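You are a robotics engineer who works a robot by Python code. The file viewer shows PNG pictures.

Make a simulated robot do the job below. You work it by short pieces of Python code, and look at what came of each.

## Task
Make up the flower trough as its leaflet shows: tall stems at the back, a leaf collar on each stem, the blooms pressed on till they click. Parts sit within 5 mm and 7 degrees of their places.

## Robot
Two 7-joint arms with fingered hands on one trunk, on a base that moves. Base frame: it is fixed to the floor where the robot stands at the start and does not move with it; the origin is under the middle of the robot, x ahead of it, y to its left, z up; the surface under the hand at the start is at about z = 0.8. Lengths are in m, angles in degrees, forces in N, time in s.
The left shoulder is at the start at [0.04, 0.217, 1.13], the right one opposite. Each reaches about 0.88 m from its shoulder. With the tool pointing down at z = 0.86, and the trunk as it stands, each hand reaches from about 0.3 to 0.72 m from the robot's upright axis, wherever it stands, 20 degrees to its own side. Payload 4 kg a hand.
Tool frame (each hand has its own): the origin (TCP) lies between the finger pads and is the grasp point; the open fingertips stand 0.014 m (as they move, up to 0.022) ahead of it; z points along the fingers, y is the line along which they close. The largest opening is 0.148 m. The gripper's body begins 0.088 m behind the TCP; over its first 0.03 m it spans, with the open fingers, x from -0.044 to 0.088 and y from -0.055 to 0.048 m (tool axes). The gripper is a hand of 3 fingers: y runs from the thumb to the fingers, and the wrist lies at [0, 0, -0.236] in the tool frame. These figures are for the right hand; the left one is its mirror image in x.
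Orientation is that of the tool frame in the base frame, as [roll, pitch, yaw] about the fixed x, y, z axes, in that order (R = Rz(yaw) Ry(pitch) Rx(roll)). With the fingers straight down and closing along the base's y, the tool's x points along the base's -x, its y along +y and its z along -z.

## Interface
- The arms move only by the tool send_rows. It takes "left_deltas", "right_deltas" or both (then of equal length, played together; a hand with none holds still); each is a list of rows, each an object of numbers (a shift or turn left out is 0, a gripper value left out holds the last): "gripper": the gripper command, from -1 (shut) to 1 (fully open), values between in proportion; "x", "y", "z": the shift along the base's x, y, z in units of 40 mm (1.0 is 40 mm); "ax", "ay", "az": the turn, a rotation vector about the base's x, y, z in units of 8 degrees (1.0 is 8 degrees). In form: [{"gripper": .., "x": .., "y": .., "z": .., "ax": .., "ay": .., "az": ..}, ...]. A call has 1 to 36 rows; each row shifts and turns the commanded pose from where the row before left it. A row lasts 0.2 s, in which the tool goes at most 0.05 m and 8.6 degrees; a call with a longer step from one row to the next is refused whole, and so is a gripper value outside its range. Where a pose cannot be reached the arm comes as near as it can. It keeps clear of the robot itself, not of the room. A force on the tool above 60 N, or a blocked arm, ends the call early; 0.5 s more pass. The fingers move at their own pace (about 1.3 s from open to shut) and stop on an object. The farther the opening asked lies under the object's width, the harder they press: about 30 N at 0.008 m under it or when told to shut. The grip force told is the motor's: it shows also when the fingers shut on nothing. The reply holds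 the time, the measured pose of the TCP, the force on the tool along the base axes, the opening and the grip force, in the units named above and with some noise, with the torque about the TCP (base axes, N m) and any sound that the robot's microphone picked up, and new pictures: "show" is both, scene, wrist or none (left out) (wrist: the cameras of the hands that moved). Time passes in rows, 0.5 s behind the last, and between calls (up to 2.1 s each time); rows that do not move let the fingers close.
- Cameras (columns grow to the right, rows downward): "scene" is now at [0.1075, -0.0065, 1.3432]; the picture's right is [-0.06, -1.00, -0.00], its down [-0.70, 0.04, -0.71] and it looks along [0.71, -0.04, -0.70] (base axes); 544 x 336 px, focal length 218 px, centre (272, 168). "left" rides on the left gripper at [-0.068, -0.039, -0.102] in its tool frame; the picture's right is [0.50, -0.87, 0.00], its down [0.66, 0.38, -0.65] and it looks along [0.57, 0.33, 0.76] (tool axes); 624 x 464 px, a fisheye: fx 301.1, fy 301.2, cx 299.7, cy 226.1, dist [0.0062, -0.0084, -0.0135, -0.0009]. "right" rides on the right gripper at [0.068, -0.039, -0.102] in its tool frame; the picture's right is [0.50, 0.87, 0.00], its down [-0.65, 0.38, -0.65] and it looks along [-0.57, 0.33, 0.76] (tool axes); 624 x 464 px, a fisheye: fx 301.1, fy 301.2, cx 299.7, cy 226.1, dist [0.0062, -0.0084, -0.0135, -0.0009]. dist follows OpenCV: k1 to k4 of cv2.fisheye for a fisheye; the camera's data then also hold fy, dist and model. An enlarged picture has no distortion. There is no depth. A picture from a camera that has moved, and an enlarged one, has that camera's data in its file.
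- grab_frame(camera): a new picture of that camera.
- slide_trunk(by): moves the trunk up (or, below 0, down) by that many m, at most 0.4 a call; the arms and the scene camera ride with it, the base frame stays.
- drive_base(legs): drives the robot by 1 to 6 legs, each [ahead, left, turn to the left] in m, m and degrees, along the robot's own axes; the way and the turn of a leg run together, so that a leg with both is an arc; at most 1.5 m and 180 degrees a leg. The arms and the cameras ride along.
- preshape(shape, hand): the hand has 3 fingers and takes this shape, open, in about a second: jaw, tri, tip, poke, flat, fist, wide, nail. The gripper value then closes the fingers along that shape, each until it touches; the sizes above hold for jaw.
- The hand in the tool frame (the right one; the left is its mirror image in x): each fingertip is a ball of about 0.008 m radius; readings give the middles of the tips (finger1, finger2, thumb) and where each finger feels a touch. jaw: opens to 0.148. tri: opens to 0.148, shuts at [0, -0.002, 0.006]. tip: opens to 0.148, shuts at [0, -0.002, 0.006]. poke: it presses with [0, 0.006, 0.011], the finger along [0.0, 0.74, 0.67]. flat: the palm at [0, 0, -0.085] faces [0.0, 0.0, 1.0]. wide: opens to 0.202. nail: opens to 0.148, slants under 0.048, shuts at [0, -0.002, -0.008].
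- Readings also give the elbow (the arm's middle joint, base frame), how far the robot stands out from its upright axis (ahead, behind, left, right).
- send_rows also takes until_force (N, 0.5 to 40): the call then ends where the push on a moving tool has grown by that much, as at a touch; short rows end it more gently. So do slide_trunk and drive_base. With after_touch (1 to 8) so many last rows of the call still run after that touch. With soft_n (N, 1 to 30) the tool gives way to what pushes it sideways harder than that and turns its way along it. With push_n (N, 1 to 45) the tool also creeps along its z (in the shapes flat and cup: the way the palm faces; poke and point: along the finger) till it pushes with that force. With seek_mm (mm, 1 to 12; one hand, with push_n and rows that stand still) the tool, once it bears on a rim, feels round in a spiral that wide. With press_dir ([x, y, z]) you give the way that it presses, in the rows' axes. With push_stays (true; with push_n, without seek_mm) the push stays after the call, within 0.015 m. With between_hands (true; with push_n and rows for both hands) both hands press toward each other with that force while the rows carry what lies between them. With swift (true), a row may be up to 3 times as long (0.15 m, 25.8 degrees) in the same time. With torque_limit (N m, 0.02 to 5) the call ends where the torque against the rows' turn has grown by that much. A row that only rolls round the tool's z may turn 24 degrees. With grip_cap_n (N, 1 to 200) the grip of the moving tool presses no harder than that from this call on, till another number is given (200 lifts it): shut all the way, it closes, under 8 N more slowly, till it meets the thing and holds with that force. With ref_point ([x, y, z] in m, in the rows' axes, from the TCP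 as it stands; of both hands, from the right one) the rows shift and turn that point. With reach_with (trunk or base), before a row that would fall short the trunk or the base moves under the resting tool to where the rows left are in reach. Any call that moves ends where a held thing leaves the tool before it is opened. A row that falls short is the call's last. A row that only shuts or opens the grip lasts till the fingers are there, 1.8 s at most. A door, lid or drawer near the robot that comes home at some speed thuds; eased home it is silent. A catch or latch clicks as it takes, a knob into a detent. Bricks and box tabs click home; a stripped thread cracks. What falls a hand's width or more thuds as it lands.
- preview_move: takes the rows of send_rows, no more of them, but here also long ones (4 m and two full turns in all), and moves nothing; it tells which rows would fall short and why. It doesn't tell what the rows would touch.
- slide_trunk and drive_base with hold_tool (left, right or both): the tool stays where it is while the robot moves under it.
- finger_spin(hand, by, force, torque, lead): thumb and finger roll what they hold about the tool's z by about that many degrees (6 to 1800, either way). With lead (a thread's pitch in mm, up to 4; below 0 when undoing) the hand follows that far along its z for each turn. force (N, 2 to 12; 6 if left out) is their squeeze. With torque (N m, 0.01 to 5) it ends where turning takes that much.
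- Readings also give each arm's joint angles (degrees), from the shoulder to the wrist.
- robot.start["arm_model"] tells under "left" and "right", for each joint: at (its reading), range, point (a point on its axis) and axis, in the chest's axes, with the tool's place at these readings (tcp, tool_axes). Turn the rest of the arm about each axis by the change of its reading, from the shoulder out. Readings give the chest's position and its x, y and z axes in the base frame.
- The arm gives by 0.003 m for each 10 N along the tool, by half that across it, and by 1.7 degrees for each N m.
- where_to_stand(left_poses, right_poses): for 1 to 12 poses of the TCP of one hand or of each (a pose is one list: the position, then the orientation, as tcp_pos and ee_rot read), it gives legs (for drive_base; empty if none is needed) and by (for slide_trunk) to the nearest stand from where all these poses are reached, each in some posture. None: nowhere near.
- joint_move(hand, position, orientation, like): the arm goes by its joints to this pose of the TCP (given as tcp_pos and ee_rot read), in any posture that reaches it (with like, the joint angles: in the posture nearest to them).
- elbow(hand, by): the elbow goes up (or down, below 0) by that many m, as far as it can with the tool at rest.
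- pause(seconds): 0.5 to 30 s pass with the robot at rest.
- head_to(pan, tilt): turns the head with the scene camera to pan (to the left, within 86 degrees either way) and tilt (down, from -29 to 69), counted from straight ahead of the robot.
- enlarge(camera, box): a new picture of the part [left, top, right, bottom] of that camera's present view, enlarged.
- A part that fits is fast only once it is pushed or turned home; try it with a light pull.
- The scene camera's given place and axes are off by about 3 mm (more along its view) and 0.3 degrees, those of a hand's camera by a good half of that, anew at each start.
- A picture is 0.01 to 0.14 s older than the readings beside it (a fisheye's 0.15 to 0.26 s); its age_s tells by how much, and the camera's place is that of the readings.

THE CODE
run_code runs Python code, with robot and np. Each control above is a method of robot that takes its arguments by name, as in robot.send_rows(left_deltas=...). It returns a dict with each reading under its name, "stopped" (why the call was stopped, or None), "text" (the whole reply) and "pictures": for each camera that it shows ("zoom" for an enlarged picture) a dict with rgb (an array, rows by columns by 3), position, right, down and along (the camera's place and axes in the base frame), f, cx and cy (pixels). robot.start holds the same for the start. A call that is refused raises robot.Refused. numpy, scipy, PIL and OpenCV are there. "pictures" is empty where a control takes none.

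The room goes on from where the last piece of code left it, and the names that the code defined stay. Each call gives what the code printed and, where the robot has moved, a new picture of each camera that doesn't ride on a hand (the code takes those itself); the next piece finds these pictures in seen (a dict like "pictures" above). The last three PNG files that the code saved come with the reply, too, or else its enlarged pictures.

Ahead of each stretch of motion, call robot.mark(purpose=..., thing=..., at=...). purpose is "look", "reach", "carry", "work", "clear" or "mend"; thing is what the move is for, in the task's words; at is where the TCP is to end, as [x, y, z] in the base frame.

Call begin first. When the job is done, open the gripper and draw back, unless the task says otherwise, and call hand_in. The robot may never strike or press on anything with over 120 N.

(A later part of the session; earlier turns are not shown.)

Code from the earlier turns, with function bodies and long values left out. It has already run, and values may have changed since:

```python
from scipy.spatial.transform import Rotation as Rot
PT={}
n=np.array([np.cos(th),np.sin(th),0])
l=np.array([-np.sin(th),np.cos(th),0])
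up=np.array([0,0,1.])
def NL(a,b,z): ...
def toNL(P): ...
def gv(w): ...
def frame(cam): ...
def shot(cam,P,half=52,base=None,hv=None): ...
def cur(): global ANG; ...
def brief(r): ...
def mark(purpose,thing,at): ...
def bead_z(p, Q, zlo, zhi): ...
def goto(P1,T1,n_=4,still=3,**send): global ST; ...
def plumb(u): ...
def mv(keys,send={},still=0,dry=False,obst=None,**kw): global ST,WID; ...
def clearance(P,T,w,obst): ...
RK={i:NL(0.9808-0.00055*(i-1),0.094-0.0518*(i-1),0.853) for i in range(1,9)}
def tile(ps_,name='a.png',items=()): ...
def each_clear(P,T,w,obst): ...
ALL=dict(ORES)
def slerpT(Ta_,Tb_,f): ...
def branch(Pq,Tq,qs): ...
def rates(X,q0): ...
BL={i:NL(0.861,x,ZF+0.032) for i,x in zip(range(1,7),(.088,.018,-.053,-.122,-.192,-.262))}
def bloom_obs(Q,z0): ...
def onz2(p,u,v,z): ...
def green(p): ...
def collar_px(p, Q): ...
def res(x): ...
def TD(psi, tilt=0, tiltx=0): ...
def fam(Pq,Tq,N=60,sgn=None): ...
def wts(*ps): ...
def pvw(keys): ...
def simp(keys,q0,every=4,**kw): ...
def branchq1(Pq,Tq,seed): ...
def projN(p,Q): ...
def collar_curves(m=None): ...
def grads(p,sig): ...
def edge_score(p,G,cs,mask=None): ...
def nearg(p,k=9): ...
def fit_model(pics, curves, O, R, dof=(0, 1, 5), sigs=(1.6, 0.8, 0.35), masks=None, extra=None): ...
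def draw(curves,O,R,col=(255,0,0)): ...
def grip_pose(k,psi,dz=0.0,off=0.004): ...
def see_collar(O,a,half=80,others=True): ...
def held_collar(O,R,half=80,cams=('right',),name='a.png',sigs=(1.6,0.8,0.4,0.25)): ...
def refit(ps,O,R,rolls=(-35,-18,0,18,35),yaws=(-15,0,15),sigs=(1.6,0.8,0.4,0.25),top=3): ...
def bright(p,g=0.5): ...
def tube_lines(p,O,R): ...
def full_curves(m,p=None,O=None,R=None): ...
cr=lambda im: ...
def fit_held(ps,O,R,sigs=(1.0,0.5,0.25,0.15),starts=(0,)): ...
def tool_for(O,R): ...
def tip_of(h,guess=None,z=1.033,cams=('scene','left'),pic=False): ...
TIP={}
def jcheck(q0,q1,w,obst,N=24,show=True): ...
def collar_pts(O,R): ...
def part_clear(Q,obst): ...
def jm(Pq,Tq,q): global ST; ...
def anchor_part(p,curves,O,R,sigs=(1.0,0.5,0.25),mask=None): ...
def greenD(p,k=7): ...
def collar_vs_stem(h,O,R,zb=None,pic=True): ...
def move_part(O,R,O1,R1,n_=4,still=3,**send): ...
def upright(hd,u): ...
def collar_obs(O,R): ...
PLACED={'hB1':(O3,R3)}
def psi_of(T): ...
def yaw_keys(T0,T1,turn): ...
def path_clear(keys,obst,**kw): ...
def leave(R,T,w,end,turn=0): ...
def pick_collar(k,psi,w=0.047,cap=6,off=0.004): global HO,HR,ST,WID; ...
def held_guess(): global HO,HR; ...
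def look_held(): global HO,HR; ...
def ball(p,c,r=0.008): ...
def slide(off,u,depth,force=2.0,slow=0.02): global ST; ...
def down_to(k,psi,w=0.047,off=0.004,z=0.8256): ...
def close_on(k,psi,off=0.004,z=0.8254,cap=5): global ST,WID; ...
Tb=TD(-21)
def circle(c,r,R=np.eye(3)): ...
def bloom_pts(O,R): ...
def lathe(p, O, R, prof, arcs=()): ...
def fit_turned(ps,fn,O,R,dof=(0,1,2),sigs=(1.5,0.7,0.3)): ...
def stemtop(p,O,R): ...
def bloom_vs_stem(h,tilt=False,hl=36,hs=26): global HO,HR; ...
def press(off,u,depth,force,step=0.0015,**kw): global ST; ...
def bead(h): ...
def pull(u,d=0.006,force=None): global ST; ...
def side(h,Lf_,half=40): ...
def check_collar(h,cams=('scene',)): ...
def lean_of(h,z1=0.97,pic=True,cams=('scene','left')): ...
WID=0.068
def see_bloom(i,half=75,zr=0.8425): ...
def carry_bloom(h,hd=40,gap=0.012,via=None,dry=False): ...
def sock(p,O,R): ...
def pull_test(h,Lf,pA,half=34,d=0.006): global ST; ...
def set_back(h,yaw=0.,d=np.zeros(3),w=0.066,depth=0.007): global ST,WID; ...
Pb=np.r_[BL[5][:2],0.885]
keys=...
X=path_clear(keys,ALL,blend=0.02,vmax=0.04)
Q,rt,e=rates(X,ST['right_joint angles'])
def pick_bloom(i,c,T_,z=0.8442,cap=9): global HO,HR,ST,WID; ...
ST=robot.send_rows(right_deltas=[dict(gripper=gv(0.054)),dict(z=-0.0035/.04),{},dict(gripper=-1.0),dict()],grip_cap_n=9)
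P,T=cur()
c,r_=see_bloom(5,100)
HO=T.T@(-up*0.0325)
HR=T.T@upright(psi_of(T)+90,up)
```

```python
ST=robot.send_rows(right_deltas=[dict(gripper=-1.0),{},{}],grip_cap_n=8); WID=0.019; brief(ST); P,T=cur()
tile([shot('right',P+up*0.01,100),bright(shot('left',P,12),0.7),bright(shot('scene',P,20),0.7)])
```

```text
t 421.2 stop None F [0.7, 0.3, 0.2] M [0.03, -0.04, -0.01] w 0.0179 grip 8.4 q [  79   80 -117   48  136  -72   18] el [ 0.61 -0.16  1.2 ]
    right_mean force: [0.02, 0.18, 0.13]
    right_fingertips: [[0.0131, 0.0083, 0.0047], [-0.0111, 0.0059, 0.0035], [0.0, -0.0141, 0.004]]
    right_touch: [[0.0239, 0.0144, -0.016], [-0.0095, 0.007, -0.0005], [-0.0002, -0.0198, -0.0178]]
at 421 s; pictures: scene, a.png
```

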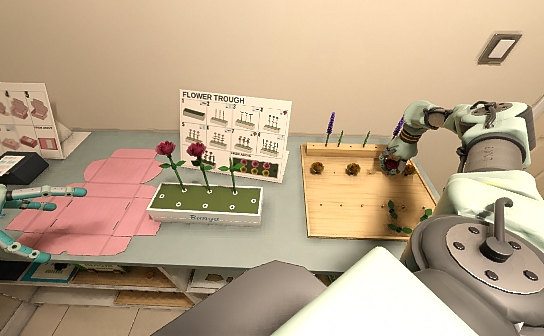

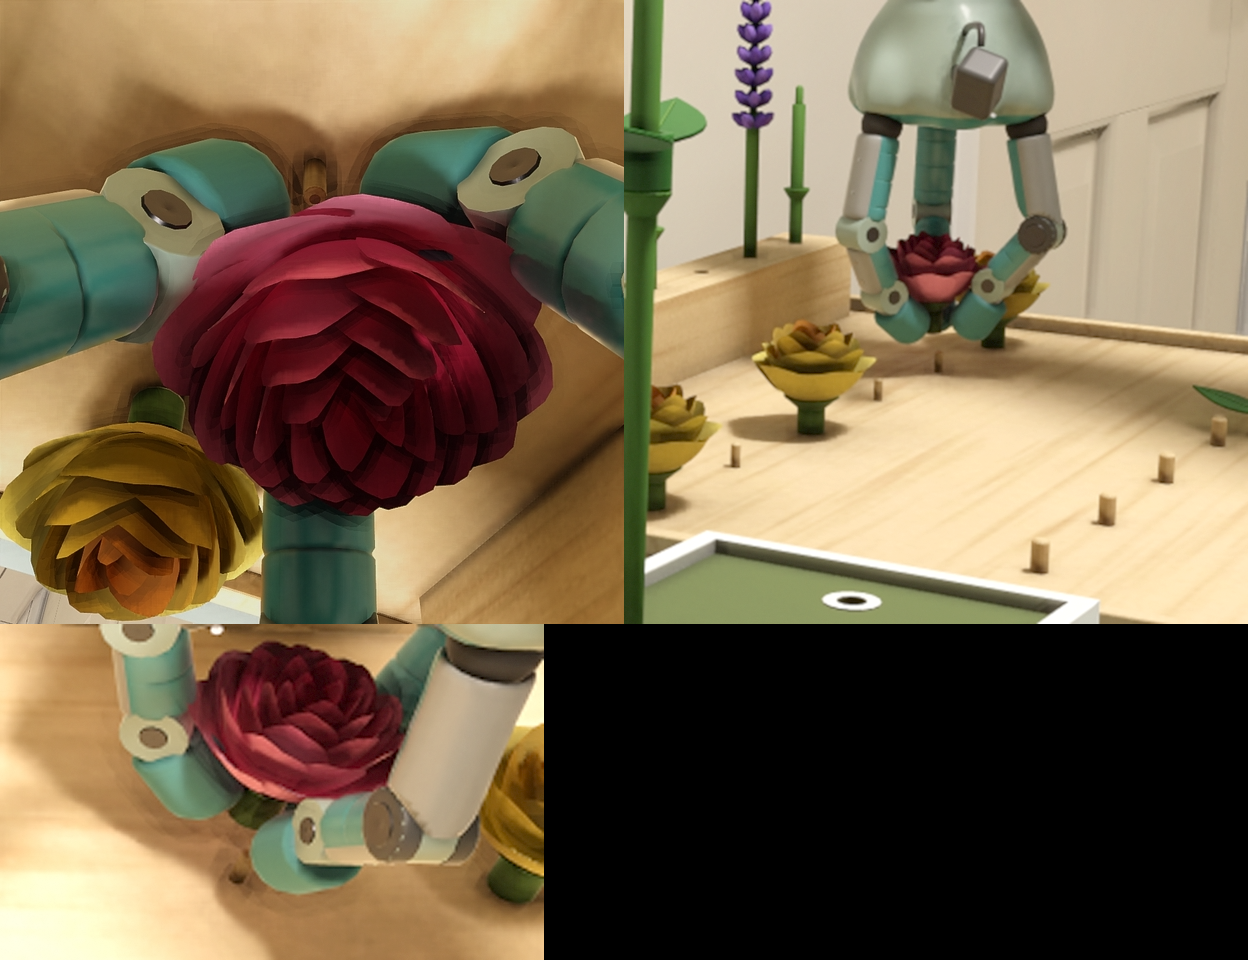

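```python
HO=np.array([0.0008,0.0,0.0095]); HR=np.diag([1.,-1,-1])
TIP['hB3']=tip_of('hB3',z=1.0323)
def carry_bloom(h,hd=48,gap=0.012,dry=False):
    Tp,u=TIP[h]; P,T=cur(); Pt,Tt=tool_for(Tp+u*gap,upright(hd,u)); m=yaw_keys(T,Tt,(psi_of(Tt)-psi_of(T)+180)%360-180); lt=toNL(Pt)[1]
    keys=[(P+up*0.03,T),(P+up*0.07,T),(NL(.78,-.02,1.0),m(.3)),(NL(.72,min(.27,lt-.12),1.075),m(.75)),(Pt+up*0.02-l*0.02,m(.98)),(Pt+up*0.008,Tt),(Pt,Tt)]
    X=path_clear(keys,ALL,blend=0.02); Q,rt,e=rates(X,ST['right_joint angles']); print(Q[-1].round(),round(e,4),Q[:,6].max().round(),[part_clear(bloom_pts(x[0]+x[1]@HO,x[1]@HR),ALL) for x in X[1::2]])
    print('down:',{k:v for k,v in each_clear(Pt-up*(gap+.0095),Tt,0.068,ALL).items() if v<30})
    if dry: return
    mark('carry',('pink' if h[1]=='B' else 'yellow')+' bloom',Pt-up*(gap+0.0095)); mv(keys,blend=0.02,still=2)
carry_bloom('hB3',dry=True)
```

```text
[('scene', 'r3.35', 'sc2.23', 'w1.00', [-0.0, -0.0]), ('left', 'r3.25', 'sc1.45', 'w1.00', [-0.0, -0.0])]
hB3 tip [0.7016 0.3757 1.0323] lean [-1.01 -1.41] shifts [array([0.1, 0. , 0.1]), array([0.6, 0.1, 0.1])]
22 rows {'B3': (9.2, 22), 'floor': (16.0, 0), 'b6': (11.3, 0), 'pB2': (35.7, 22)}
[ 106.   37. -104.   97.  132. -100.  145.] 0.0002 145.0 [(33, 'floor'), (73, 'b6'), (101, 'b3'), (117, 'b3'), (155, 'b3'), (176, 'b1'), (171, 'leaflet'), (158, 'cB3'), (113, 'cB3'), (61, 'B3'), (18, 'B3')]
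down: {'B3': 27.0, 'cB3': 22.7}
at 421 s; pictures: 1921_zoom.png, 1923_zoom.png
```

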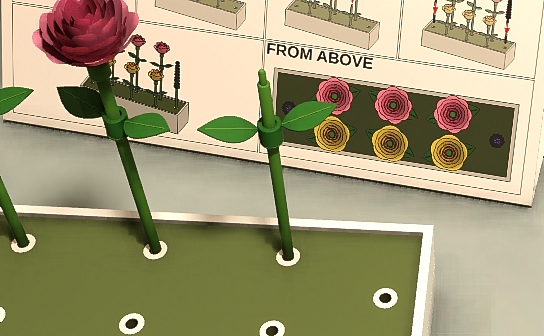

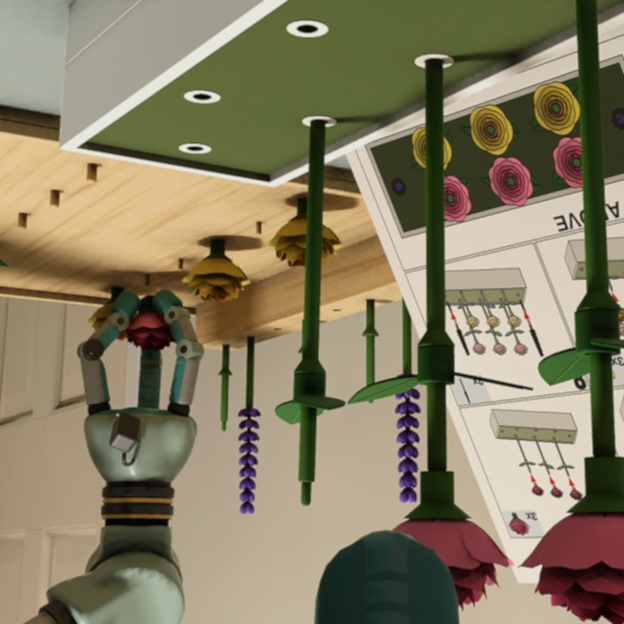

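```python
carry_bloom('hB3',gap=0.010)
O2,R2,off,Tn=bloom_vs_stem('hB3',hl=26,hs=22)
```

```text
22 rows {'B3': (7.9, 22), 'floor': (16.0, 0), 'b6': (11.3, 0), 'pB2': (35.4, 22)}
[ 106.   37. -104.   97.  132.  -99.  145.] 0.0002 145.0 [(33, 'floor'), (73, 'b6'), (101, 'b3'), (117, 'b3'), (155, 'b3'), (176, 'b1'), (171, 'leaflet'), (158, 'cB3'), (113, 'cB3'), (60, 'B3'), (16, 'B3')]
down: {'B3': 27.1, 'cB3': 22.7}
rows 24 at [0.7006 0.3748 1.0518] err mm [-0.6  0.4  0. ]
t 426.9 stop None F [0.0, 0.3, 0.3] M [0.01, 0.0, 0.01] w 0.0176 grip 7.9 q [ 106   38 -104   98  132  -99  145] el [0.69 0.08 1.31]
    right_mean force: [-0.01, -0.01, -0.16]
    right_fingertips: [[0.0115, 0.0068, 0.0029], [-0.0092, 0.0046, 0.0047], [0.0004, -0.012, 0.0037]]
    right_touch: [[0.0056, 0.0041, 0.0031], [-0.0046, 0.0018, 0.0027], [0.0003, -0.0065, 0.0051]]
   shifts [array([-0. , -0. ,  0.1]), array([ 0.1, -0. ,  0.1])]
tip [0.7013 0.3755 1.0323] sc 1.34 socket [0.7015 0.374  1.0443] sc 0.46 in tool [-0.6  1.2  7.4] tilt vs stem (n,l) [ 0.3 -0.2] 
   stem axis minus socket (n,l) mm [-0.27  1.09  0.  ] gap 12.1
at 427 s; pictures: scene, a.png
```

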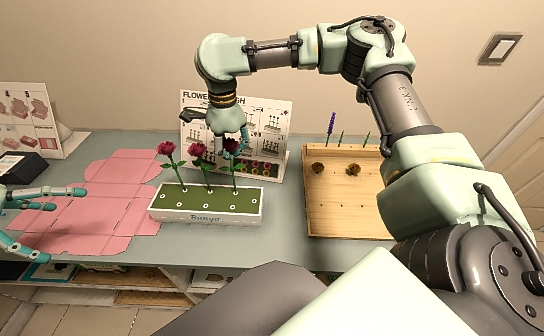

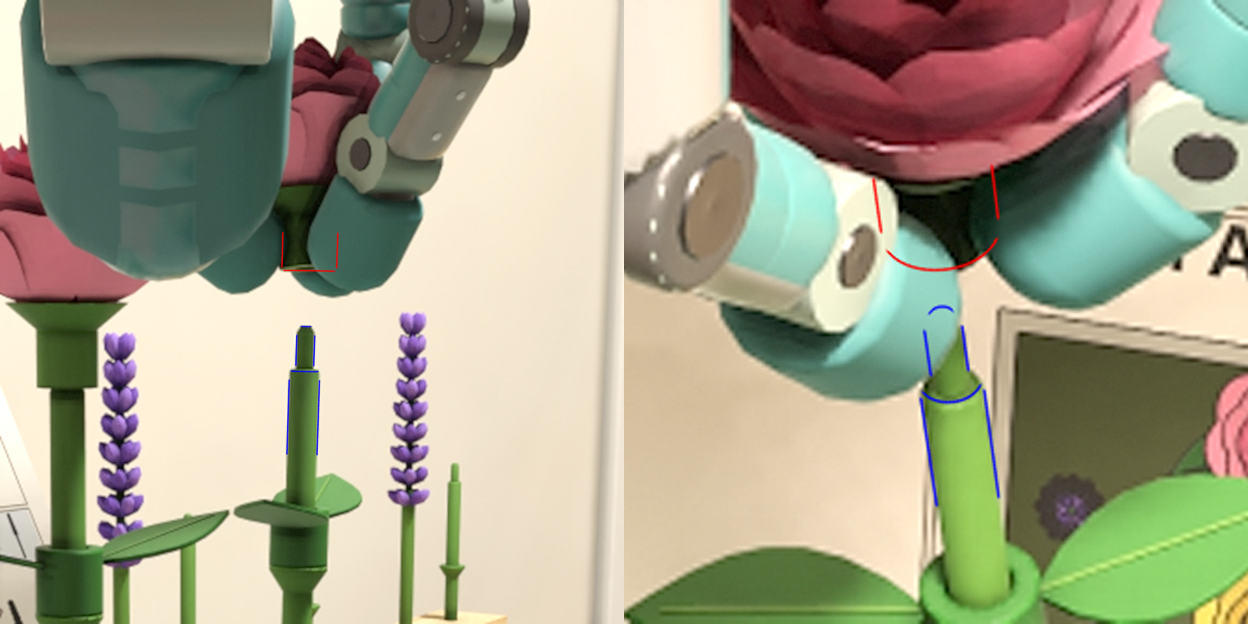

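```python
Tp,u=TIP['hB3']; mark('work','pink bloom',cur()[0]-up*0.0215); P,T=cur(); HO=T.T@(O2-P)
press(-n*0.0002+l*0.0009,u,0.0185,2.5,step=0.002)
c=Tn-up*0.004; X0,u_=lean_of('hB3',pic=False); tile([bright(shot('left',c,26),0.7),bright(shot('scene',c,24),0.7)])
```

```text
moved mm [  0.79  -0.24 -13.49] z 1.0383
t 429.4 stop stopped in row 10 (right hand): the force on the tool changed by as much as was asked; the commanded pose now lies on the row's line, as far along as the tool got F [0.0, -0.2, -0.1] M [-0.02, -0.02, 0.02] w 0.0176 grip 8.3 q [ 105   38 -105   98  130  -98  145] el [0.69 0.09 1.31]
    right_fingertips: [[0.0115, 0.0068, 0.0029], [-0.0086, 0.0058, 0.0043], [0.0004, -0.012, 0.0037]]
    right_touch: [[0.0053, 0.0034, 0.0036], [-0.0047, 0.0032, 0.0028], [-0.0001, -0.0057, 0.005]]
    stopped in row 10 (right hand): the force on the tool changed by as much as was asked; the commanded pose now lies on the row's line, as far along as the tool got
hB3 lean (n,l) deg [-0.33 -2.02] offset at hole [-0.4 -0.5  0. ]
at 429 s; pictures: scene, a.png
```

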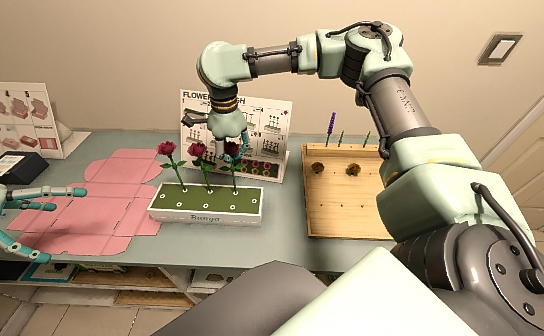

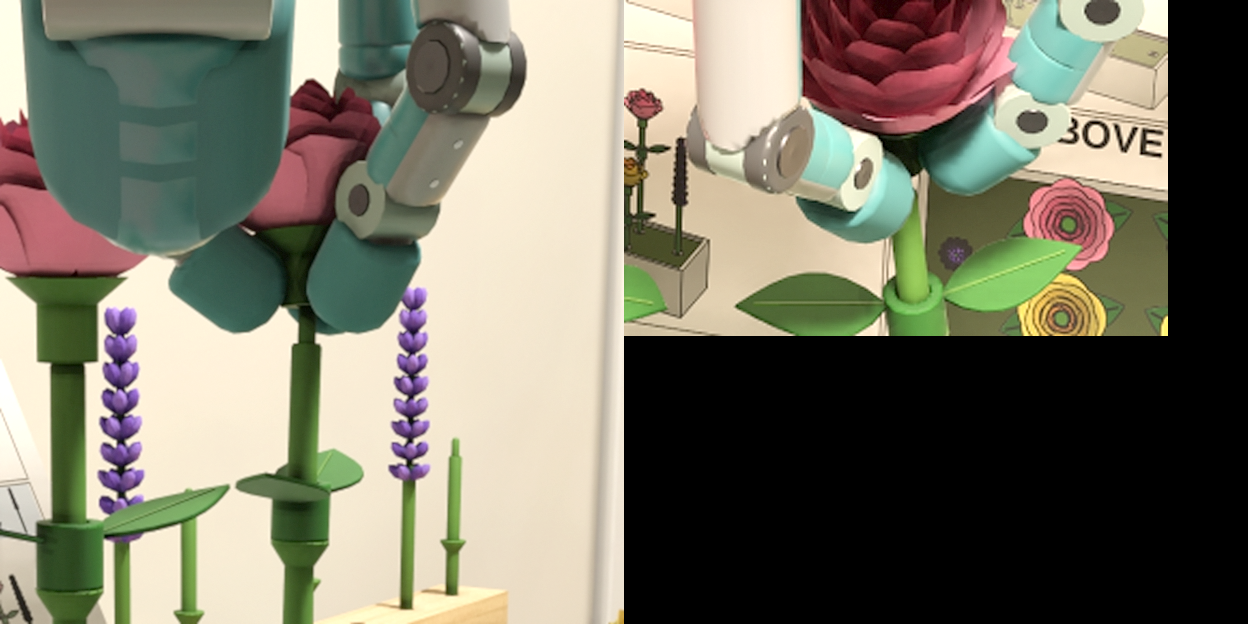

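```python
Lf=frame('left')
ds=[l*0.001-up*0.0015,l*0.0006-up*0.002,l*0.0017+n*0.0005-up*0.001,l*0.0015+n*0.0005-up*0.001]+[-up*0.0015]*5
rows=[dict(x=float(d[0]/.04),y=float(d[1]/.04),z=float(d[2]/.04)) for d in ds]
w_=np.degrees(Rot.from_matrix(plumb(u+l*0.004)).as_rotvec())/8/2
for r in rows[2:4]: r.update(ax=float(w_[0]),ay=float(w_[1]))
P0,_=cur(); ST=robot.send_rows(right_deltas=rows,until_force=5.0); print((toNL(cur()[0]-P0)*1e3).round(1)); brief(ST)
pA=side('hB3',Lf,30); X0,u_=lean_of('hB3',pic=False); tile([bright(pA,0.7),bright(shot('scene',c,24),0.7)])
```

```text
[ 1.9  4.  -8.9]
t 432.0 stop stopped in row 9 (right hand): the force on the tool changed by as much as was asked; the commanded pose now lies on the row's line, as far along as the tool got F [0.5, -0.3, 2.7] M [-0.03, 0.0, 0.01] w 0.0169 grip 8.2 q [ 104   36 -106   96  131  -98  144] el [0.68 0.1  1.3 ]
    right_fingertips: [[0.0098, 0.0082, 0.0038], [-0.0086, 0.0058, 0.0043], [0.0004, -0.012, 0.0037]]
    right_touch: [[0.0049, 0.0032, 0.003], [-0.004, 0.0018, 0.0029], [-0.0007, -0.0063, 0.0049]]
    stopped in row 9 (right hand): the force on the tool changed by as much as was asked; the commanded pose now lies on the row's line, as far along as the tool got
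hB3 lean (n,l) deg [ 0.35 -0.61] offset at hole [-0.   0.4  0. ]
at 432 s; pictures: scene, a.png
```

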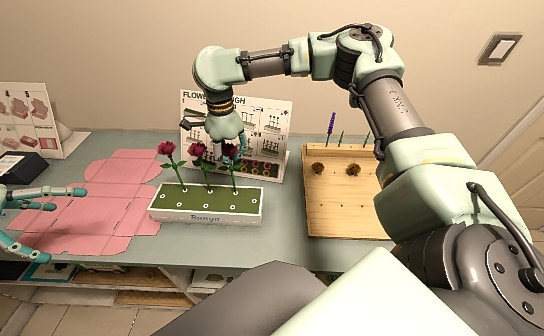

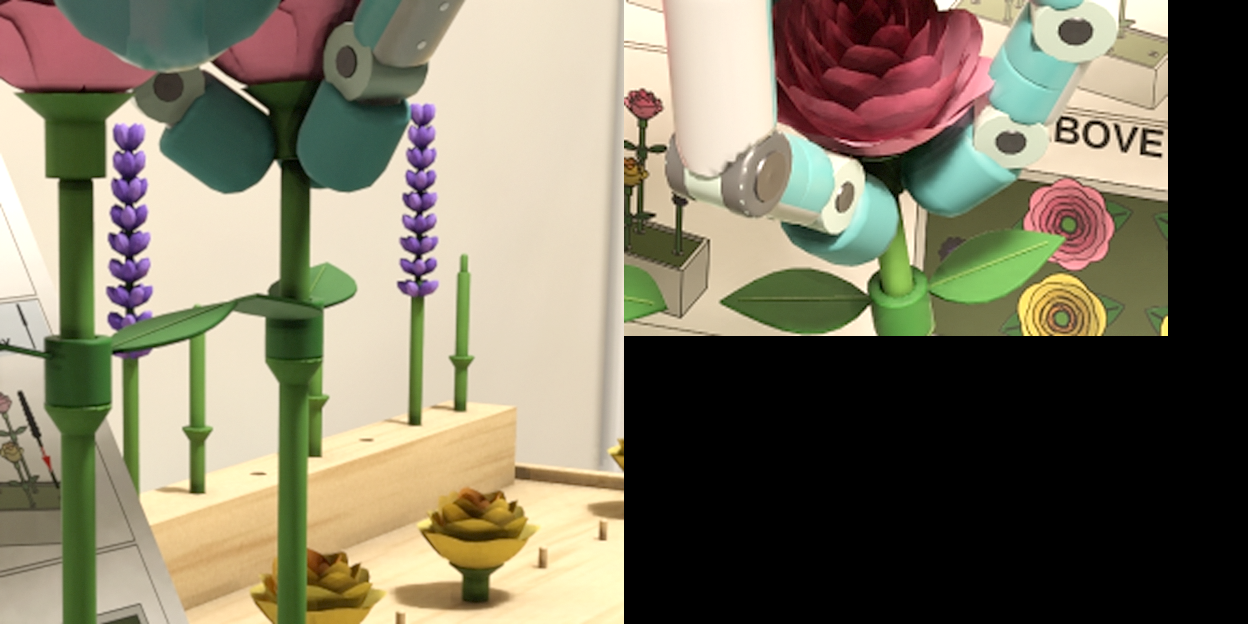

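```python
press(np.zeros(3),up,0.004,6.0,step=0.001)
pA=side('hB3',Lf,30); X0,u_=lean_of('hB3',pic=False); tile([bright(pA,0.7),bright(shot('scene',c,24),0.7)])
```

```text
moved mm [-0.42 -0.07 -2.2 ] z 1.0272
t 433.3 stop None F [0.7, 0.6, 5.3] M [-0.07, -0.09, -0.03] w 0.0171 grip 8.4 q [ 104   36 -106   96  130  -98  144] el [0.69 0.1  1.3 ]
    right_fingertips: [[0.0095, 0.007, 0.0029], [-0.0085, 0.0062, 0.0036], [0.0003, -0.0128, 0.0038]]
    right_touch: [[0.007, 0.0026, 0.0036], [-0.0043, 0.002, 0.003], [0.0005, -0.0214, -0.021]]
    heard: snap
hB3 lean (n,l) deg [ 0.11 -0.43] offset at hole [-0.2  0.5  0. ]
at 433 s; pictures: scene, a.png
```

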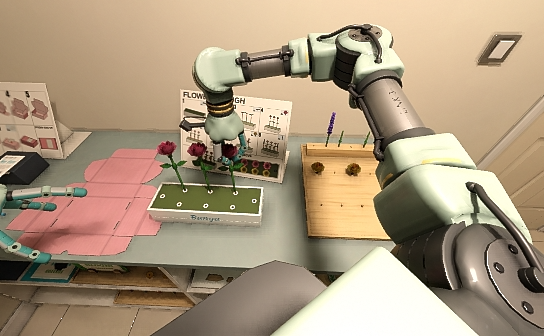

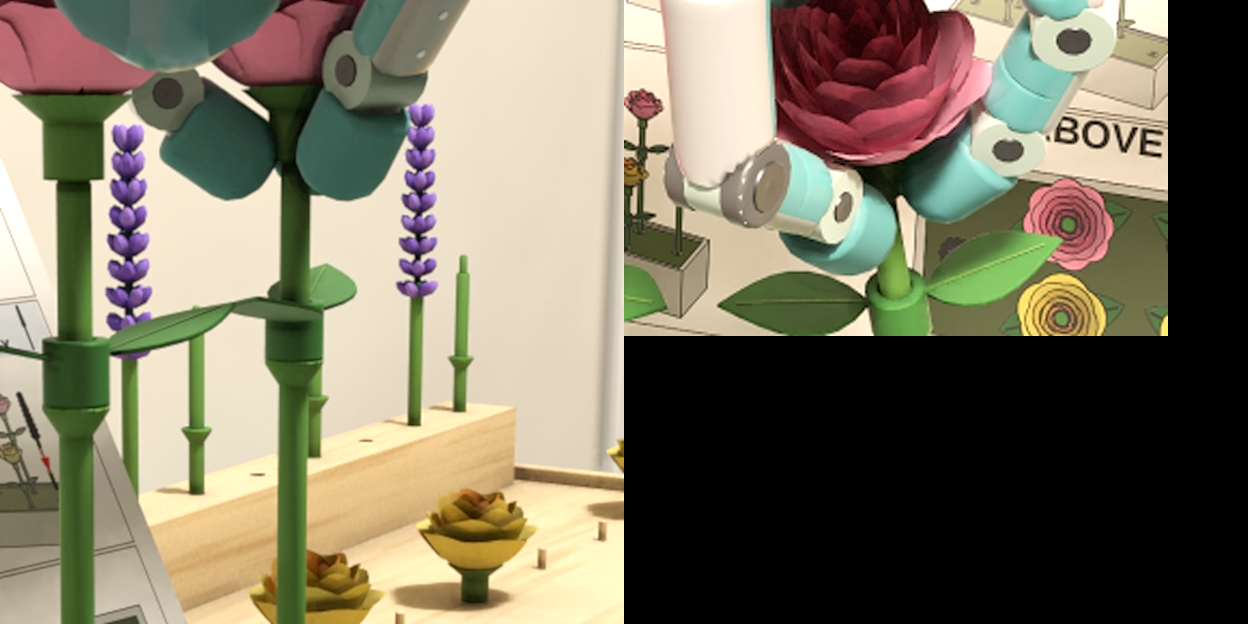

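```python
pull_test('hB3',Lf,pA,half=30,d=0.0075)
X0,u_=lean_of('hB3',pic=False); p,O_,R_=check_collar('hB3')
```

```text
pulled mm [ 0.48 -1.11  4.94]
t 435.0 stop None F [1.5, -0.1, -0.7] M [-0.08, -0.16, 0.03] w 0.0167 grip 7.9 q [ 105   36 -106   96  131  -98  144] el [0.69 0.1  1.31]
    right_fingertips: [[0.0103, 0.0075, 0.0034], [-0.0092, 0.0061, 0.0037], [0.0003, -0.0128, 0.0038]]
    right_touch: [[0.0066, 0.0028, 0.0027], [-0.004, 0.002, 0.0028], [-0.0002, -0.0214, -0.0203]]
hB3 lean (n,l) deg [ 0.13 -0.71] offset at hole [-0.6  0.4  0. ]
hB3 collar [0.7061 0.3813 0.9789] heading 87.8 sc 1.14
at 435 s; pictures: scene, a.png
```

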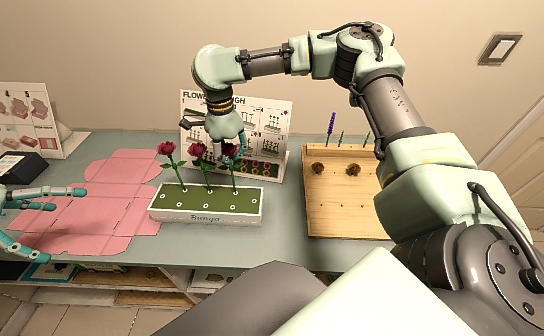

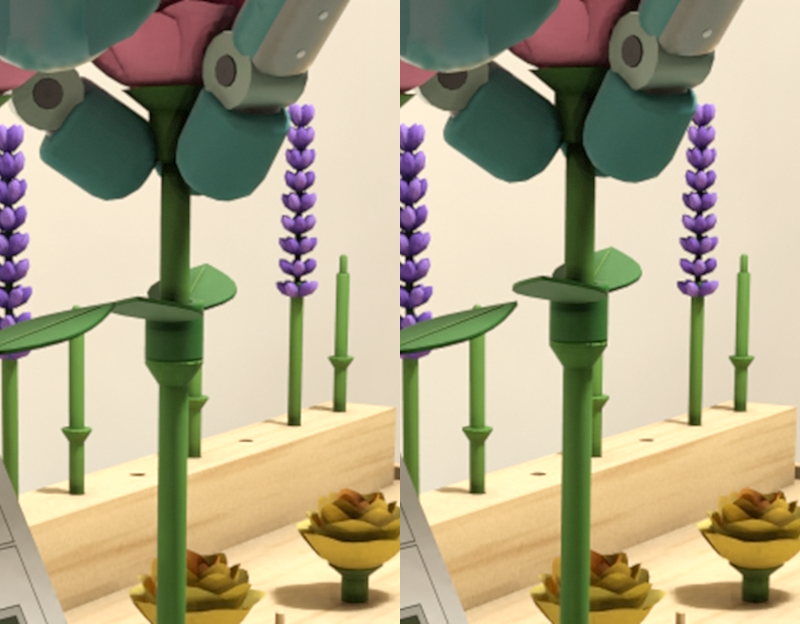

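```python
set_back('hB3',d=l*0.0004,w=0.068)
```

```text
True [0.6, 0.0, 1.9] [0.7029 0.3787 1.0283]
hB3 lean (n,l) deg [-0.1  -0.43] offset at hole [-0.6  0.5  0. ]
t 438.5 stop None F [-0.3, -0.2, 0.2] M [0.0, -0.01, -0.02] w 0.0676 grip 0.0 q [ 104   36 -106   96  131  -98  144] el [0.69 0.1  1.3 ]
    right_mean force: [0.09, -0.37, 0.48]
    right_fingertips: [[0.0358, 0.0208, 0.0062], [-0.0359, 0.0212, 0.0057], [-0.0003, -0.0423, 0.0061]]
hB3 lean (n,l) deg [ 0.09 -2.1 ] offset at hole [-0.4 -0.5  0. ]
hB3 collar [0.7025 0.3763 0.9787] heading 85.5 sc 0.94
at 439 s; pictures: scene, a.png
```

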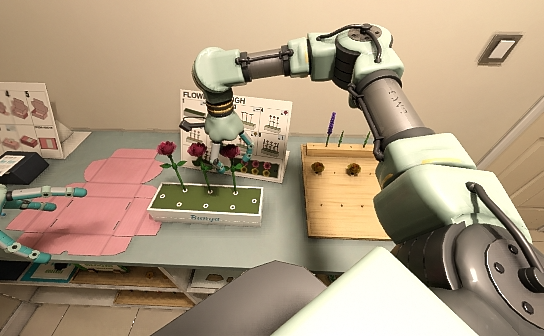

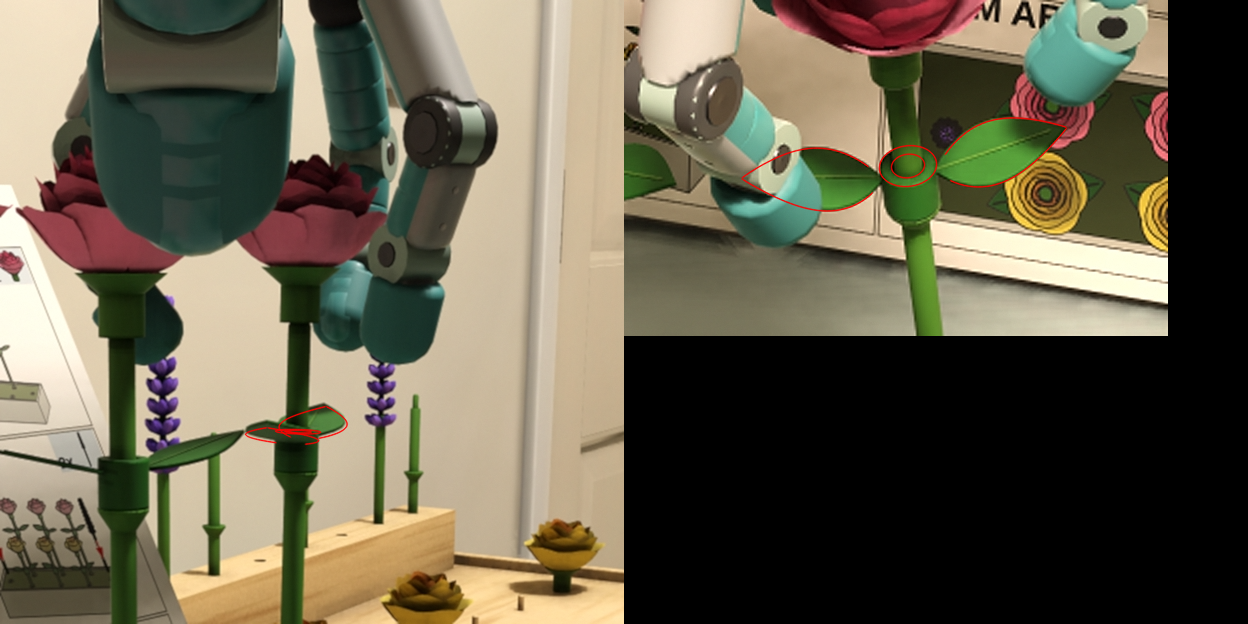

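```python
P,T=cur(); mark('mend','tall stem',P)
d=-l*0.003+up*0.003
ST=robot.send_rows(right_deltas=[dict(x=float(d[0]/.04),y=float(d[1]/.04),z=float(d[2]/.04),gripper=gv(0.04)),dict(gripper=-1.0),{},{},dict(z=0.003/.04),{},{}],grip_cap_n=8); brief(ST); print(toNL(cur()[0]))
X0,u_=lean_of('hB3',pic=False); p,O_,R_=check_collar('hB3'); pl=side('hB3',frame('left'),30); print(bead_z(pl,X0+u_*0.11,.965,.985)); tile([pl,p])
```

```text
t 441.9 stop None F [0.8, -0.3, -0.5] M [-0.04, -0.1, 0.0] w 0.012 grip 7.7 q [ 105   36 -106   96  132  -98  144] el [0.68 0.1  1.3 ]
    right_mean force: [0.22, -0.13, -0.14]
    right_fingertips: [[0.011, 0.0053, 0.0054], [-0.0093, 0.0054, 0.0051], [-0.0004, -0.011, 0.0041]]
    right_touch: [[0.0059, 0.0035, 0.0052], [-0.0045, 0.0026, 0.0052], [-0.0001, -0.0215, -0.0203]]
[0.7021 0.3754 1.0319]
hB3 lean (n,l) deg [ 0.17 -1.8 ] offset at hole [-0.4 -0.2  0. ]
hB3 collar [0.7072 0.3779 0.9788] heading 85.3 sc 1.16
(np.float64(0.9835999999999978), np.float32(12.792304))
at 442 s; pictures: scene, a.png
```

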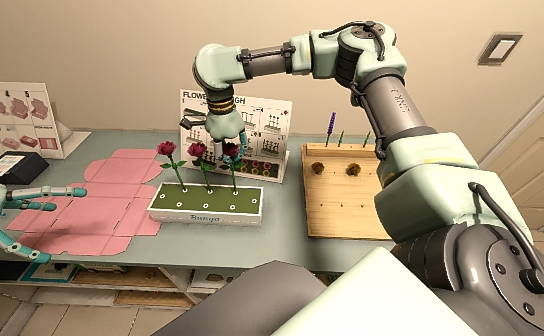

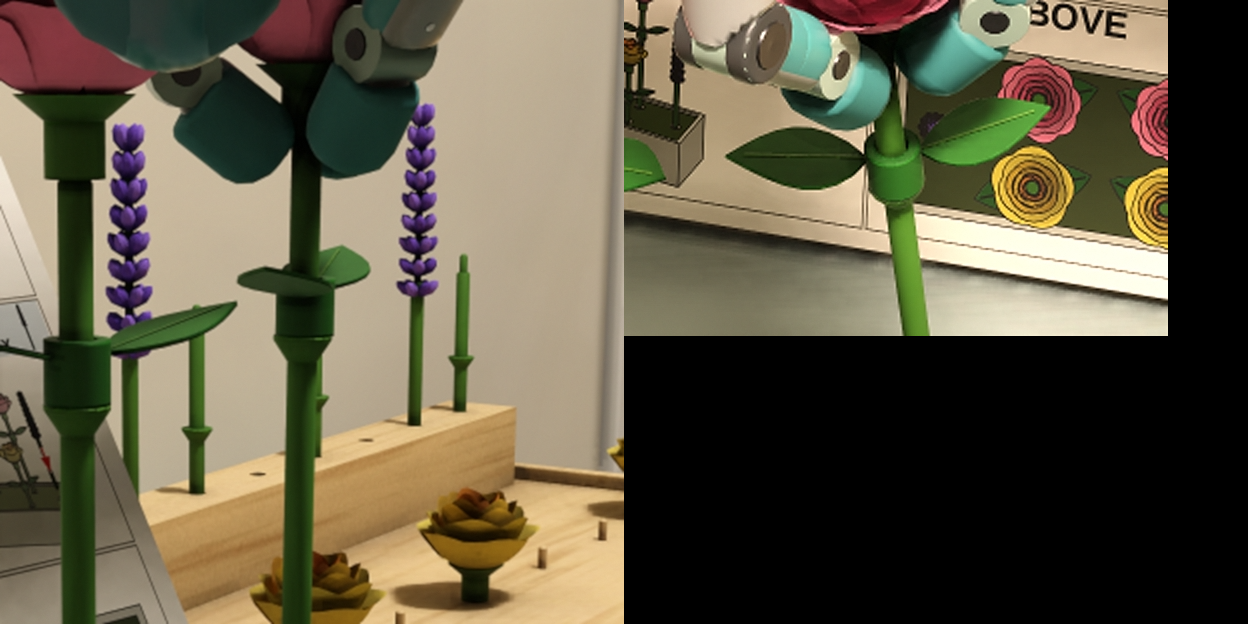

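```python
P,T=cur(); D=Rot.from_rotvec(-n*np.radians(3.2)-l*np.radians(0.5)+up*np.radians(2.5)).as_matrix()
goto(P+l*0.0036-n*0.0003-up*0.002,D@T,n_=3,still=2)
X0,u_=lean_of('hB3',pic=False); p,O_,R_=check_collar('hB3')
```

```text
at [0.7019 0.381  1.0328] err mm [0.8 1.8 2.9] deg [ 0.05 -0.27 -0.37]
t 443.0 stop None F [-0.4, 0.1, 0.3] M [0.03, -0.07, 0.0] w 0.0116 grip 8.1 q [ 105   34 -107   94  133 -101  144] el [0.68 0.11 1.31]
    right_mean force: [0.11, 0.45, 0.15]
    right_fingertips: [[0.0105, 0.0064, 0.0052], [-0.0096, 0.0067, 0.0045], [-0.0004, -0.011, 0.0041]]
    right_touch: [[0.0056, 0.0036, 0.0062], [-0.0045, 0.0014, 0.0047], [-0.0015, -0.0052, 0.0043]]
hB3 lean (n,l) deg [ 0.21 -0.12] offset at hole [-0.4 -0.3  0. ]
hB3 collar [0.7063 0.3813 0.9789] heading 88.6 sc 1.19
at 443 s; pictures: scene, 2021_zoom.png, 2023_zoom.png, 2025_zoom.png
```

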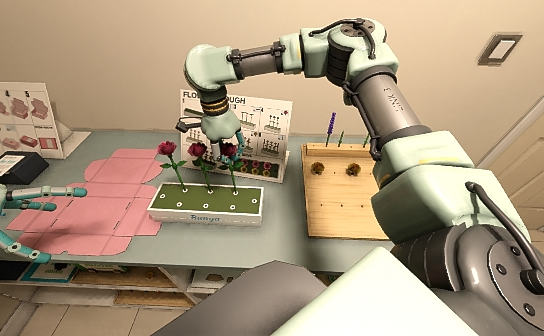

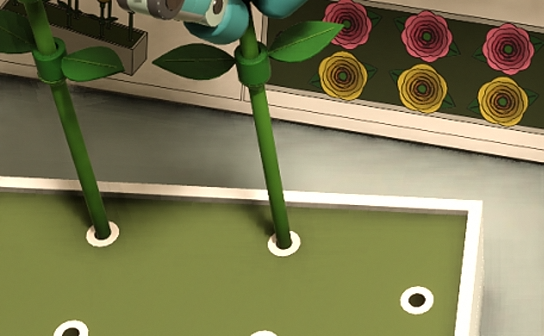

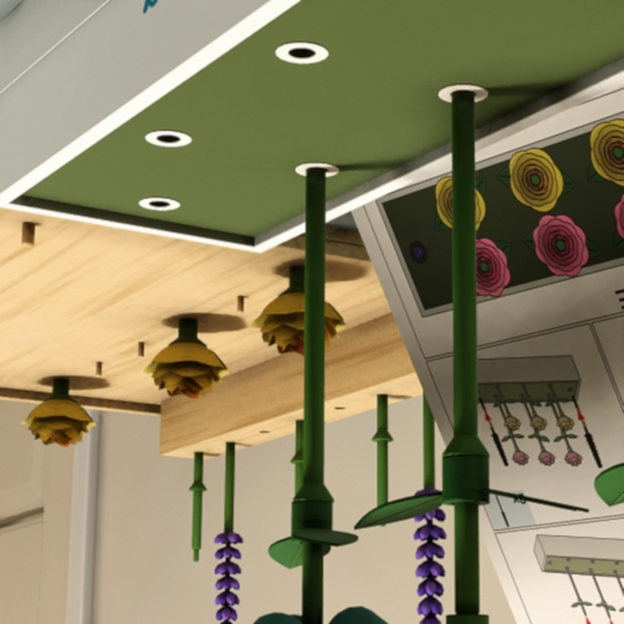

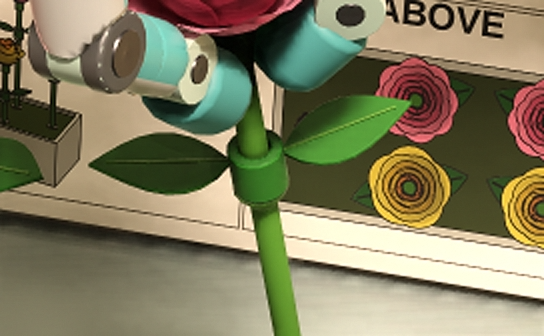

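```python
set_back('hB3',d=-l*0.0011-n*0.0012,w=0.068,depth=0.009)
```

```text
True [0.0, 0.2, 0.4] [0.7013 0.3801 1.0264]
hB3 lean (n,l) deg [-0.63 -0.41] offset at hole [-0.6 -0.5  0. ]
t 446.3 stop None F [-0.6, -0.1, -0.5] M [0.01, 0.0, 0.01] w 0.0671 grip 0.1 q [ 105   34 -107   94  133 -101  144] el [0.68 0.11 1.31]
    right_mean force: [0.12, 0.28, 0.1]
    right_fingertips: [[0.0367, 0.0201, 0.0062], [-0.0365, 0.0214, 0.0063], [0.0004, -0.0417, 0.0058]]
hB3 lean (n,l) deg [-0.   -0.78] offset at hole [-0.2 -0.5  0. ]
hB3 collar [0.7023 0.3785 0.9788] heading 89.8 sc 0.93
at 446 s; pictures: scene, a.png
```

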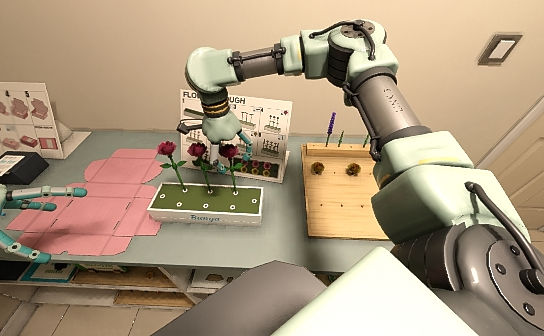

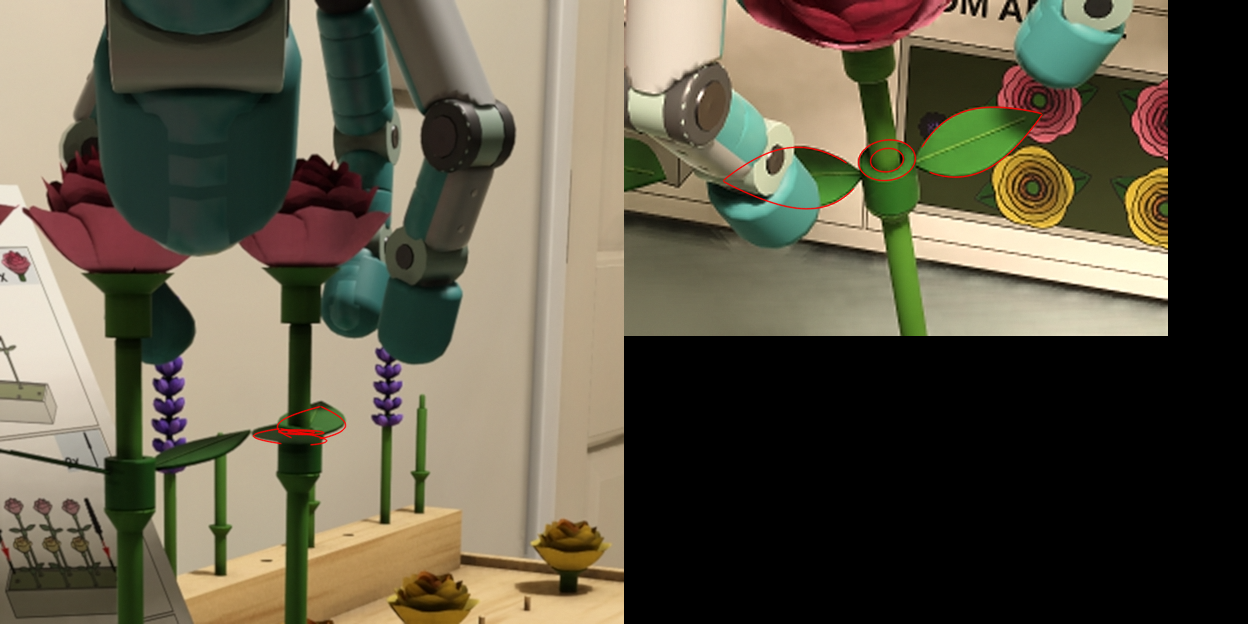

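```python
def TG(F,t):
    # finger 2 points ahead (F: degrees from the table's n axis); the wrist leans back by t
    F=F-21; return Rot.from_rotvec(-np.radians(t)*np.array([-np.sin(np.radians(F)),np.cos(np.radians(F)),0])).as_matrix()@TD(F+60)
print({k:(len(v[0]),v[1],toNL(v[0].mean(0)).round(3).tolist(),round(v[0][:,2].max(),3)) for k,v in ALL.items() if k[0]=='s' or k in('wall','rack','rim')})
print({k:toNL(v).round(4).tolist() for k,v in RK.items()} if isinstance(RK,dict) else RK)
seed=[90,80,-110,70,120,-60,-20]
for i,F,t in ((3,0,28),(3,10,28),(5,-10,28),(8,-5,30),(8,-15,35),(8,-5,38),(8,5,38)):
    T_=TG(F,t); P_=np.r_[RK[i][:2],.915]-T_[:,2]*0.006; q,e=branch(P_,T_,seed)
    print('s',i,F,t,q.round(),round(e,4),{k:v for k,v in each_clear(P_,T_,0.03,ALL).items() if v<30})
for h in ('hF1','hF2','hF3'):
    for F,t in ((10,28),(30,28),(30,20)):
        T_=TG(F,t); P_=np.r_[PT[h][:2],.935]-T_[:,2]*0.006; q,e=branch(P_,T_,[100,20,-105,90,120,-80,20])
        print(h,F,t,q.round(),round(e,4),{k:v for k,v in each_clear(P_,T_,0.03,ALL).items() if v<30},{k:v for k,v in each_clear(P_+up*0.045,T_,0.03,ALL).items() if v<30})
```

```text
{'s2': (37, 0.011, [0.98, 0.042, 0.932], np.float64(1.004)), 's7': (37, 0.011, [0.978, -0.217, 0.932], np.float64(1.004)), 's3': (20, 0.0035, [0.98, -0.01, 0.898], np.float64(0.936)), 's5': (20, 0.0035, [0.979, -0.113, 0.898], np.float64(0.936)), 's8': (20, 0.0035, [0.977, -0.269, 0.898], np.float64(0.936)), 'wall': (4941, 0.0, [1.121, -0.15, 1.0], np.float64(1.2)), 'rack': (756, 0.0, [0.975, -0.082, 0.853], np.float64(0.853)), 'rim': (122, 0.0, [1.024, -0.15, 0.82], np.float64(0.82))}
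{1: [0.978, 0.0945, 0.853], 2: [0.978, 0.0427, 0.853], 3: [0.978, -0.0091, 0.853], 4: [0.978, -0.0609, 0.853], 5: [0.978, -0.1127, 0.853], 6: [0.978, -0.1645, 0.853], 7: [0.978, -0.2163, 0.853], 8: [0.978, -0.2681, 0.853]}
s 3 0 28 [  92.   75. -114.   73.   91.  -55.   -1.] 0.0001 {'s2': 9.4, 's3': 4.7}
s 3 10 28 [  90.   76. -112.   71.   97.  -51.  -19.] 0.0001 {'s2': 16.6, 's3': 4.8}
s 5 -10 28 [  91.   80. -114.   65.   95.  -54.   -5.] 0.0001 {'s5': 5.7}
s 8 -5 30 [  77.   79. -112.   31.  141.  -49.  -64.] 0.0001 {'s7': 3.9, 's8': 6.6}
s 8 -15 35 [  84.   84. -116.   47.  112.  -37.  -34.] 0.0001 {'s7': -2.5, 's8': 4.7}
s 8 -5 38 [  82.   86. -117.   46.  129.  -31.  -60.] 0.0002 {'s7': 4.1, 's8': 3.7}
s 8 5 38 [  74.   84. -114.   37.  159.  -38.  -90.] 0.0001 {'s7': 11.2, 's8': 3.8}
hF1 10 28 [ 102.    2. -124.   87.   99.  -81.   81.] 0.0 {'B1': 16.7, 'cB1': 7.6, 'pB1': 24.8} {'B1': 16.6, 'cB1': 10.7, 'pB1': -1.7}
hF1 30 28 [  99.   10. -119.   95.   87.  -76.   63.] 0.0001 {'B1': 20.6, 'cB1': 7.5, 'pB1': 28.7} {'B1': 20.7, 'cB1': 10.8, 'pB1': 2.7}
hF1 30 20 [  99.   10. -116.   88.   99.  -75.   51.] 0.0 {'B1': 17.2, 'cB1': -1.6, 'pB1': 16.9} {'B1': 18.5, 'cB1': 8.7, 'pB1': -0.4}
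hF2 10 28 [ 104.   12. -126.  107.   92.  -83.   92.] 0.0001 {'B2': 16.7, 'cB2': 14.8, 'pB2': 24.2} {'B2': 16.6, 'cB2': 17.1, 'pB2': -2.2}
hF2 30 28 [ 101.   21. -121.  113.   81.  -80.   72.] 0.0 {'B2': 20.7, 'cB2': 21.2, 'pB2': 28.2} {'B2': 20.7, 'cB2': 23.4, 'pB2': 2.3}
hF2 30 20 [ 101.   22. -119.  107.   92.  -76.   60.] 0.0 {'B2': 17.3, 'cB2': 12.3, 'pB2': 16.4} {'B2': 18.6, 'cB2': 18.9, 'pB2': -0.8}
hF3 10 28 [ 106.   23. -128.  124.   86.  -87.  100.] 0.0 {'B3': 16.7, 'cB3': 6.9, 'pB3': 24.2} {'B3': 16.7, 'cB3': 9.9, 'pB3': -2.0}
hF3 30 28 [ 101.   33. -123.  128.   76.  -85.   77.] 0.0001 {'B3': 20.9, 'cB2': 28.6, 'cB3': 7.2, 'pB3': 28.4} {'B3': 21.1, 'cB3': 10.3, 'pB3': 2.5}
hF3 30 20 [ 103.   34. -121.  122.   86.  -79.   65.] 0.0001 {'B3': 17.8, 'cB2': 20.2, 'cB3': -1.4, 'pB3': 16.4} {'B3': 19.0, 'cB2': 25.1, 'cB3': 8.4, 'pB3': -0.3}
at 446 s; pictures: none, as the robot has not moved
```

```python
BK={k:v for k,v in ALL.items() if k[-2:] in('B1','B2','B3') or k=='trough'}
def worst(h,T_,z0,dzs,w,obst=None):
    obst=obst or BK; r=[clearance(np.r_[PT[h][:2],z0+dz]-T_[:,2]*0.006,T_,w,obst) for dz in dzs]; i=int(np.argmin([a[0] for a in r])); return round(r[i][0]*1e3),r[i][1]
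for t in (22,28,34):
    for F in (40,50,60,70):
        T_=TG(F,t); print(t,F,[worst(h,T_,.935,(0.015,.03,.045,.06),0.004) for h in ('hF1','hF2','hF3')],[worst(h,T_,.935,(0,),0.024) for h in ('hF1','hF2','hF3')],[branch(np.r_[PT[h][:2],.97],T_,[100,20,-105,90,90,-80,40])[0].round().astype(int).tolist() for h in ('hF1','hF3')])
```

```text
22 40 [(4, 'pB1'), (3, 'pB2'), (4, 'pB3')] [(4, 'cB1'), (18, 'cB2'), (4, 'cB3')] [[96, 15, -107, 92, 96, -82, 43], [100, 39, -112, 125, 88, -84, 53]]
22 50 [(7, 'pB1'), (7, 'pB2'), (8, 'pB3')] [(7, 'cB1'), (18, 'pB2'), (7, 'cB3')] [[95, 17, -105, 93, 95, -78, 30], [98, 42, -110, 125, 87, -80, 38]]
22 60 [(11, 'pB1'), (11, 'pB2'), (12, 'pB3')] [(12, 'cB1'), (14, 'cB3'), (12, 'cB3')] [[94, 20, -104, 93, 95, -75, 17], [97, 45, -108, 124, 88, -76, 23]]
22 70 [(7, 'pB2'), (6, 'cB3'), (14, 'pB3')] [(11, 'pB2'), (6, 'cB3'), (15, 'pB3')] [[93, 21, -102, 92, 97, -73, 2], [96, 47, -107, 123, 90, -72, 8]]
28 40 [(7, 'pB1'), (6, 'pB2'), (7, 'pB3')] [(10, 'cB1'), (24, 'cB2'), (10, 'cB3')] [[96, 16, -108, 98, 87, -81, 50], [99, 40, -113, 130, 79, -86, 60]]
28 50 [(9, 'pB1'), (9, 'pB2'), (10, 'pB3')] [(12, 'cB1'), (26, 'pB2'), (12, 'cB3')] [[94, 19, -106, 99, 85, -77, 37], [97, 44, -111, 130, 78, -80, 44]]
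28 60 [(12, 'pB1'), (12, 'pB2'), (12, 'pB3')] [(15, 'cB1'), (18, 'cB3'), (15, 'cB3')] [[93, 22, -104, 99, 85, -72, 22], [95, 47, -109, 128, 78, -74, 28]]
28 70 [(8, 'pB2'), (5, 'cB3'), (15, 'pB3')] [(15, 'pB2'), (7, 'cB3'), (19, 'cB3')] [[92, 24, -102, 98, 88, -68, 7], [94, 50, -107, 127, 80, -68, 10]]
34 40 [(11, 'pB1'), (10, 'pB2'), (11, 'pB3')] [(16, 'cB1'), (26, 'cB2'), (16, 'cB3')] [[96, 16, -110, 102, 79, -82, 57], [98, 40, -115, 134, 71, -89, 67]]
34 50 [(12, 'pB1'), (12, 'pB2'), (12, 'pB3')] [(17, 'cB1'), (29, 'cB2'), (17, 'cB3')] [[94, 20, -107, 104, 76, -76, 44], [95, 45, -112, 133, 68, -81, 50]]
34 60 [(14, 'pB1'), (14, 'pB2'), (14, 'pB3')] [(19, 'cB1'), (21, 'cB3'), (19, 'cB3')] [[92, 24, -105, 104, 75, -70, 29], [93, 50, -109, 132, 67, -73, 32]]
34 70 [(8, 'pB2'), (6, 'cB3'), (16, 'pB3')] [(18, 'pB2'), (10, 'cB3'), (21, 'cB3')] [[90, 27, -103, 103, 77, -64, 12], [92, 53, -107, 130, 70, -64, 13]]
at 446 s; pictures: none, as the robot has not moved
```

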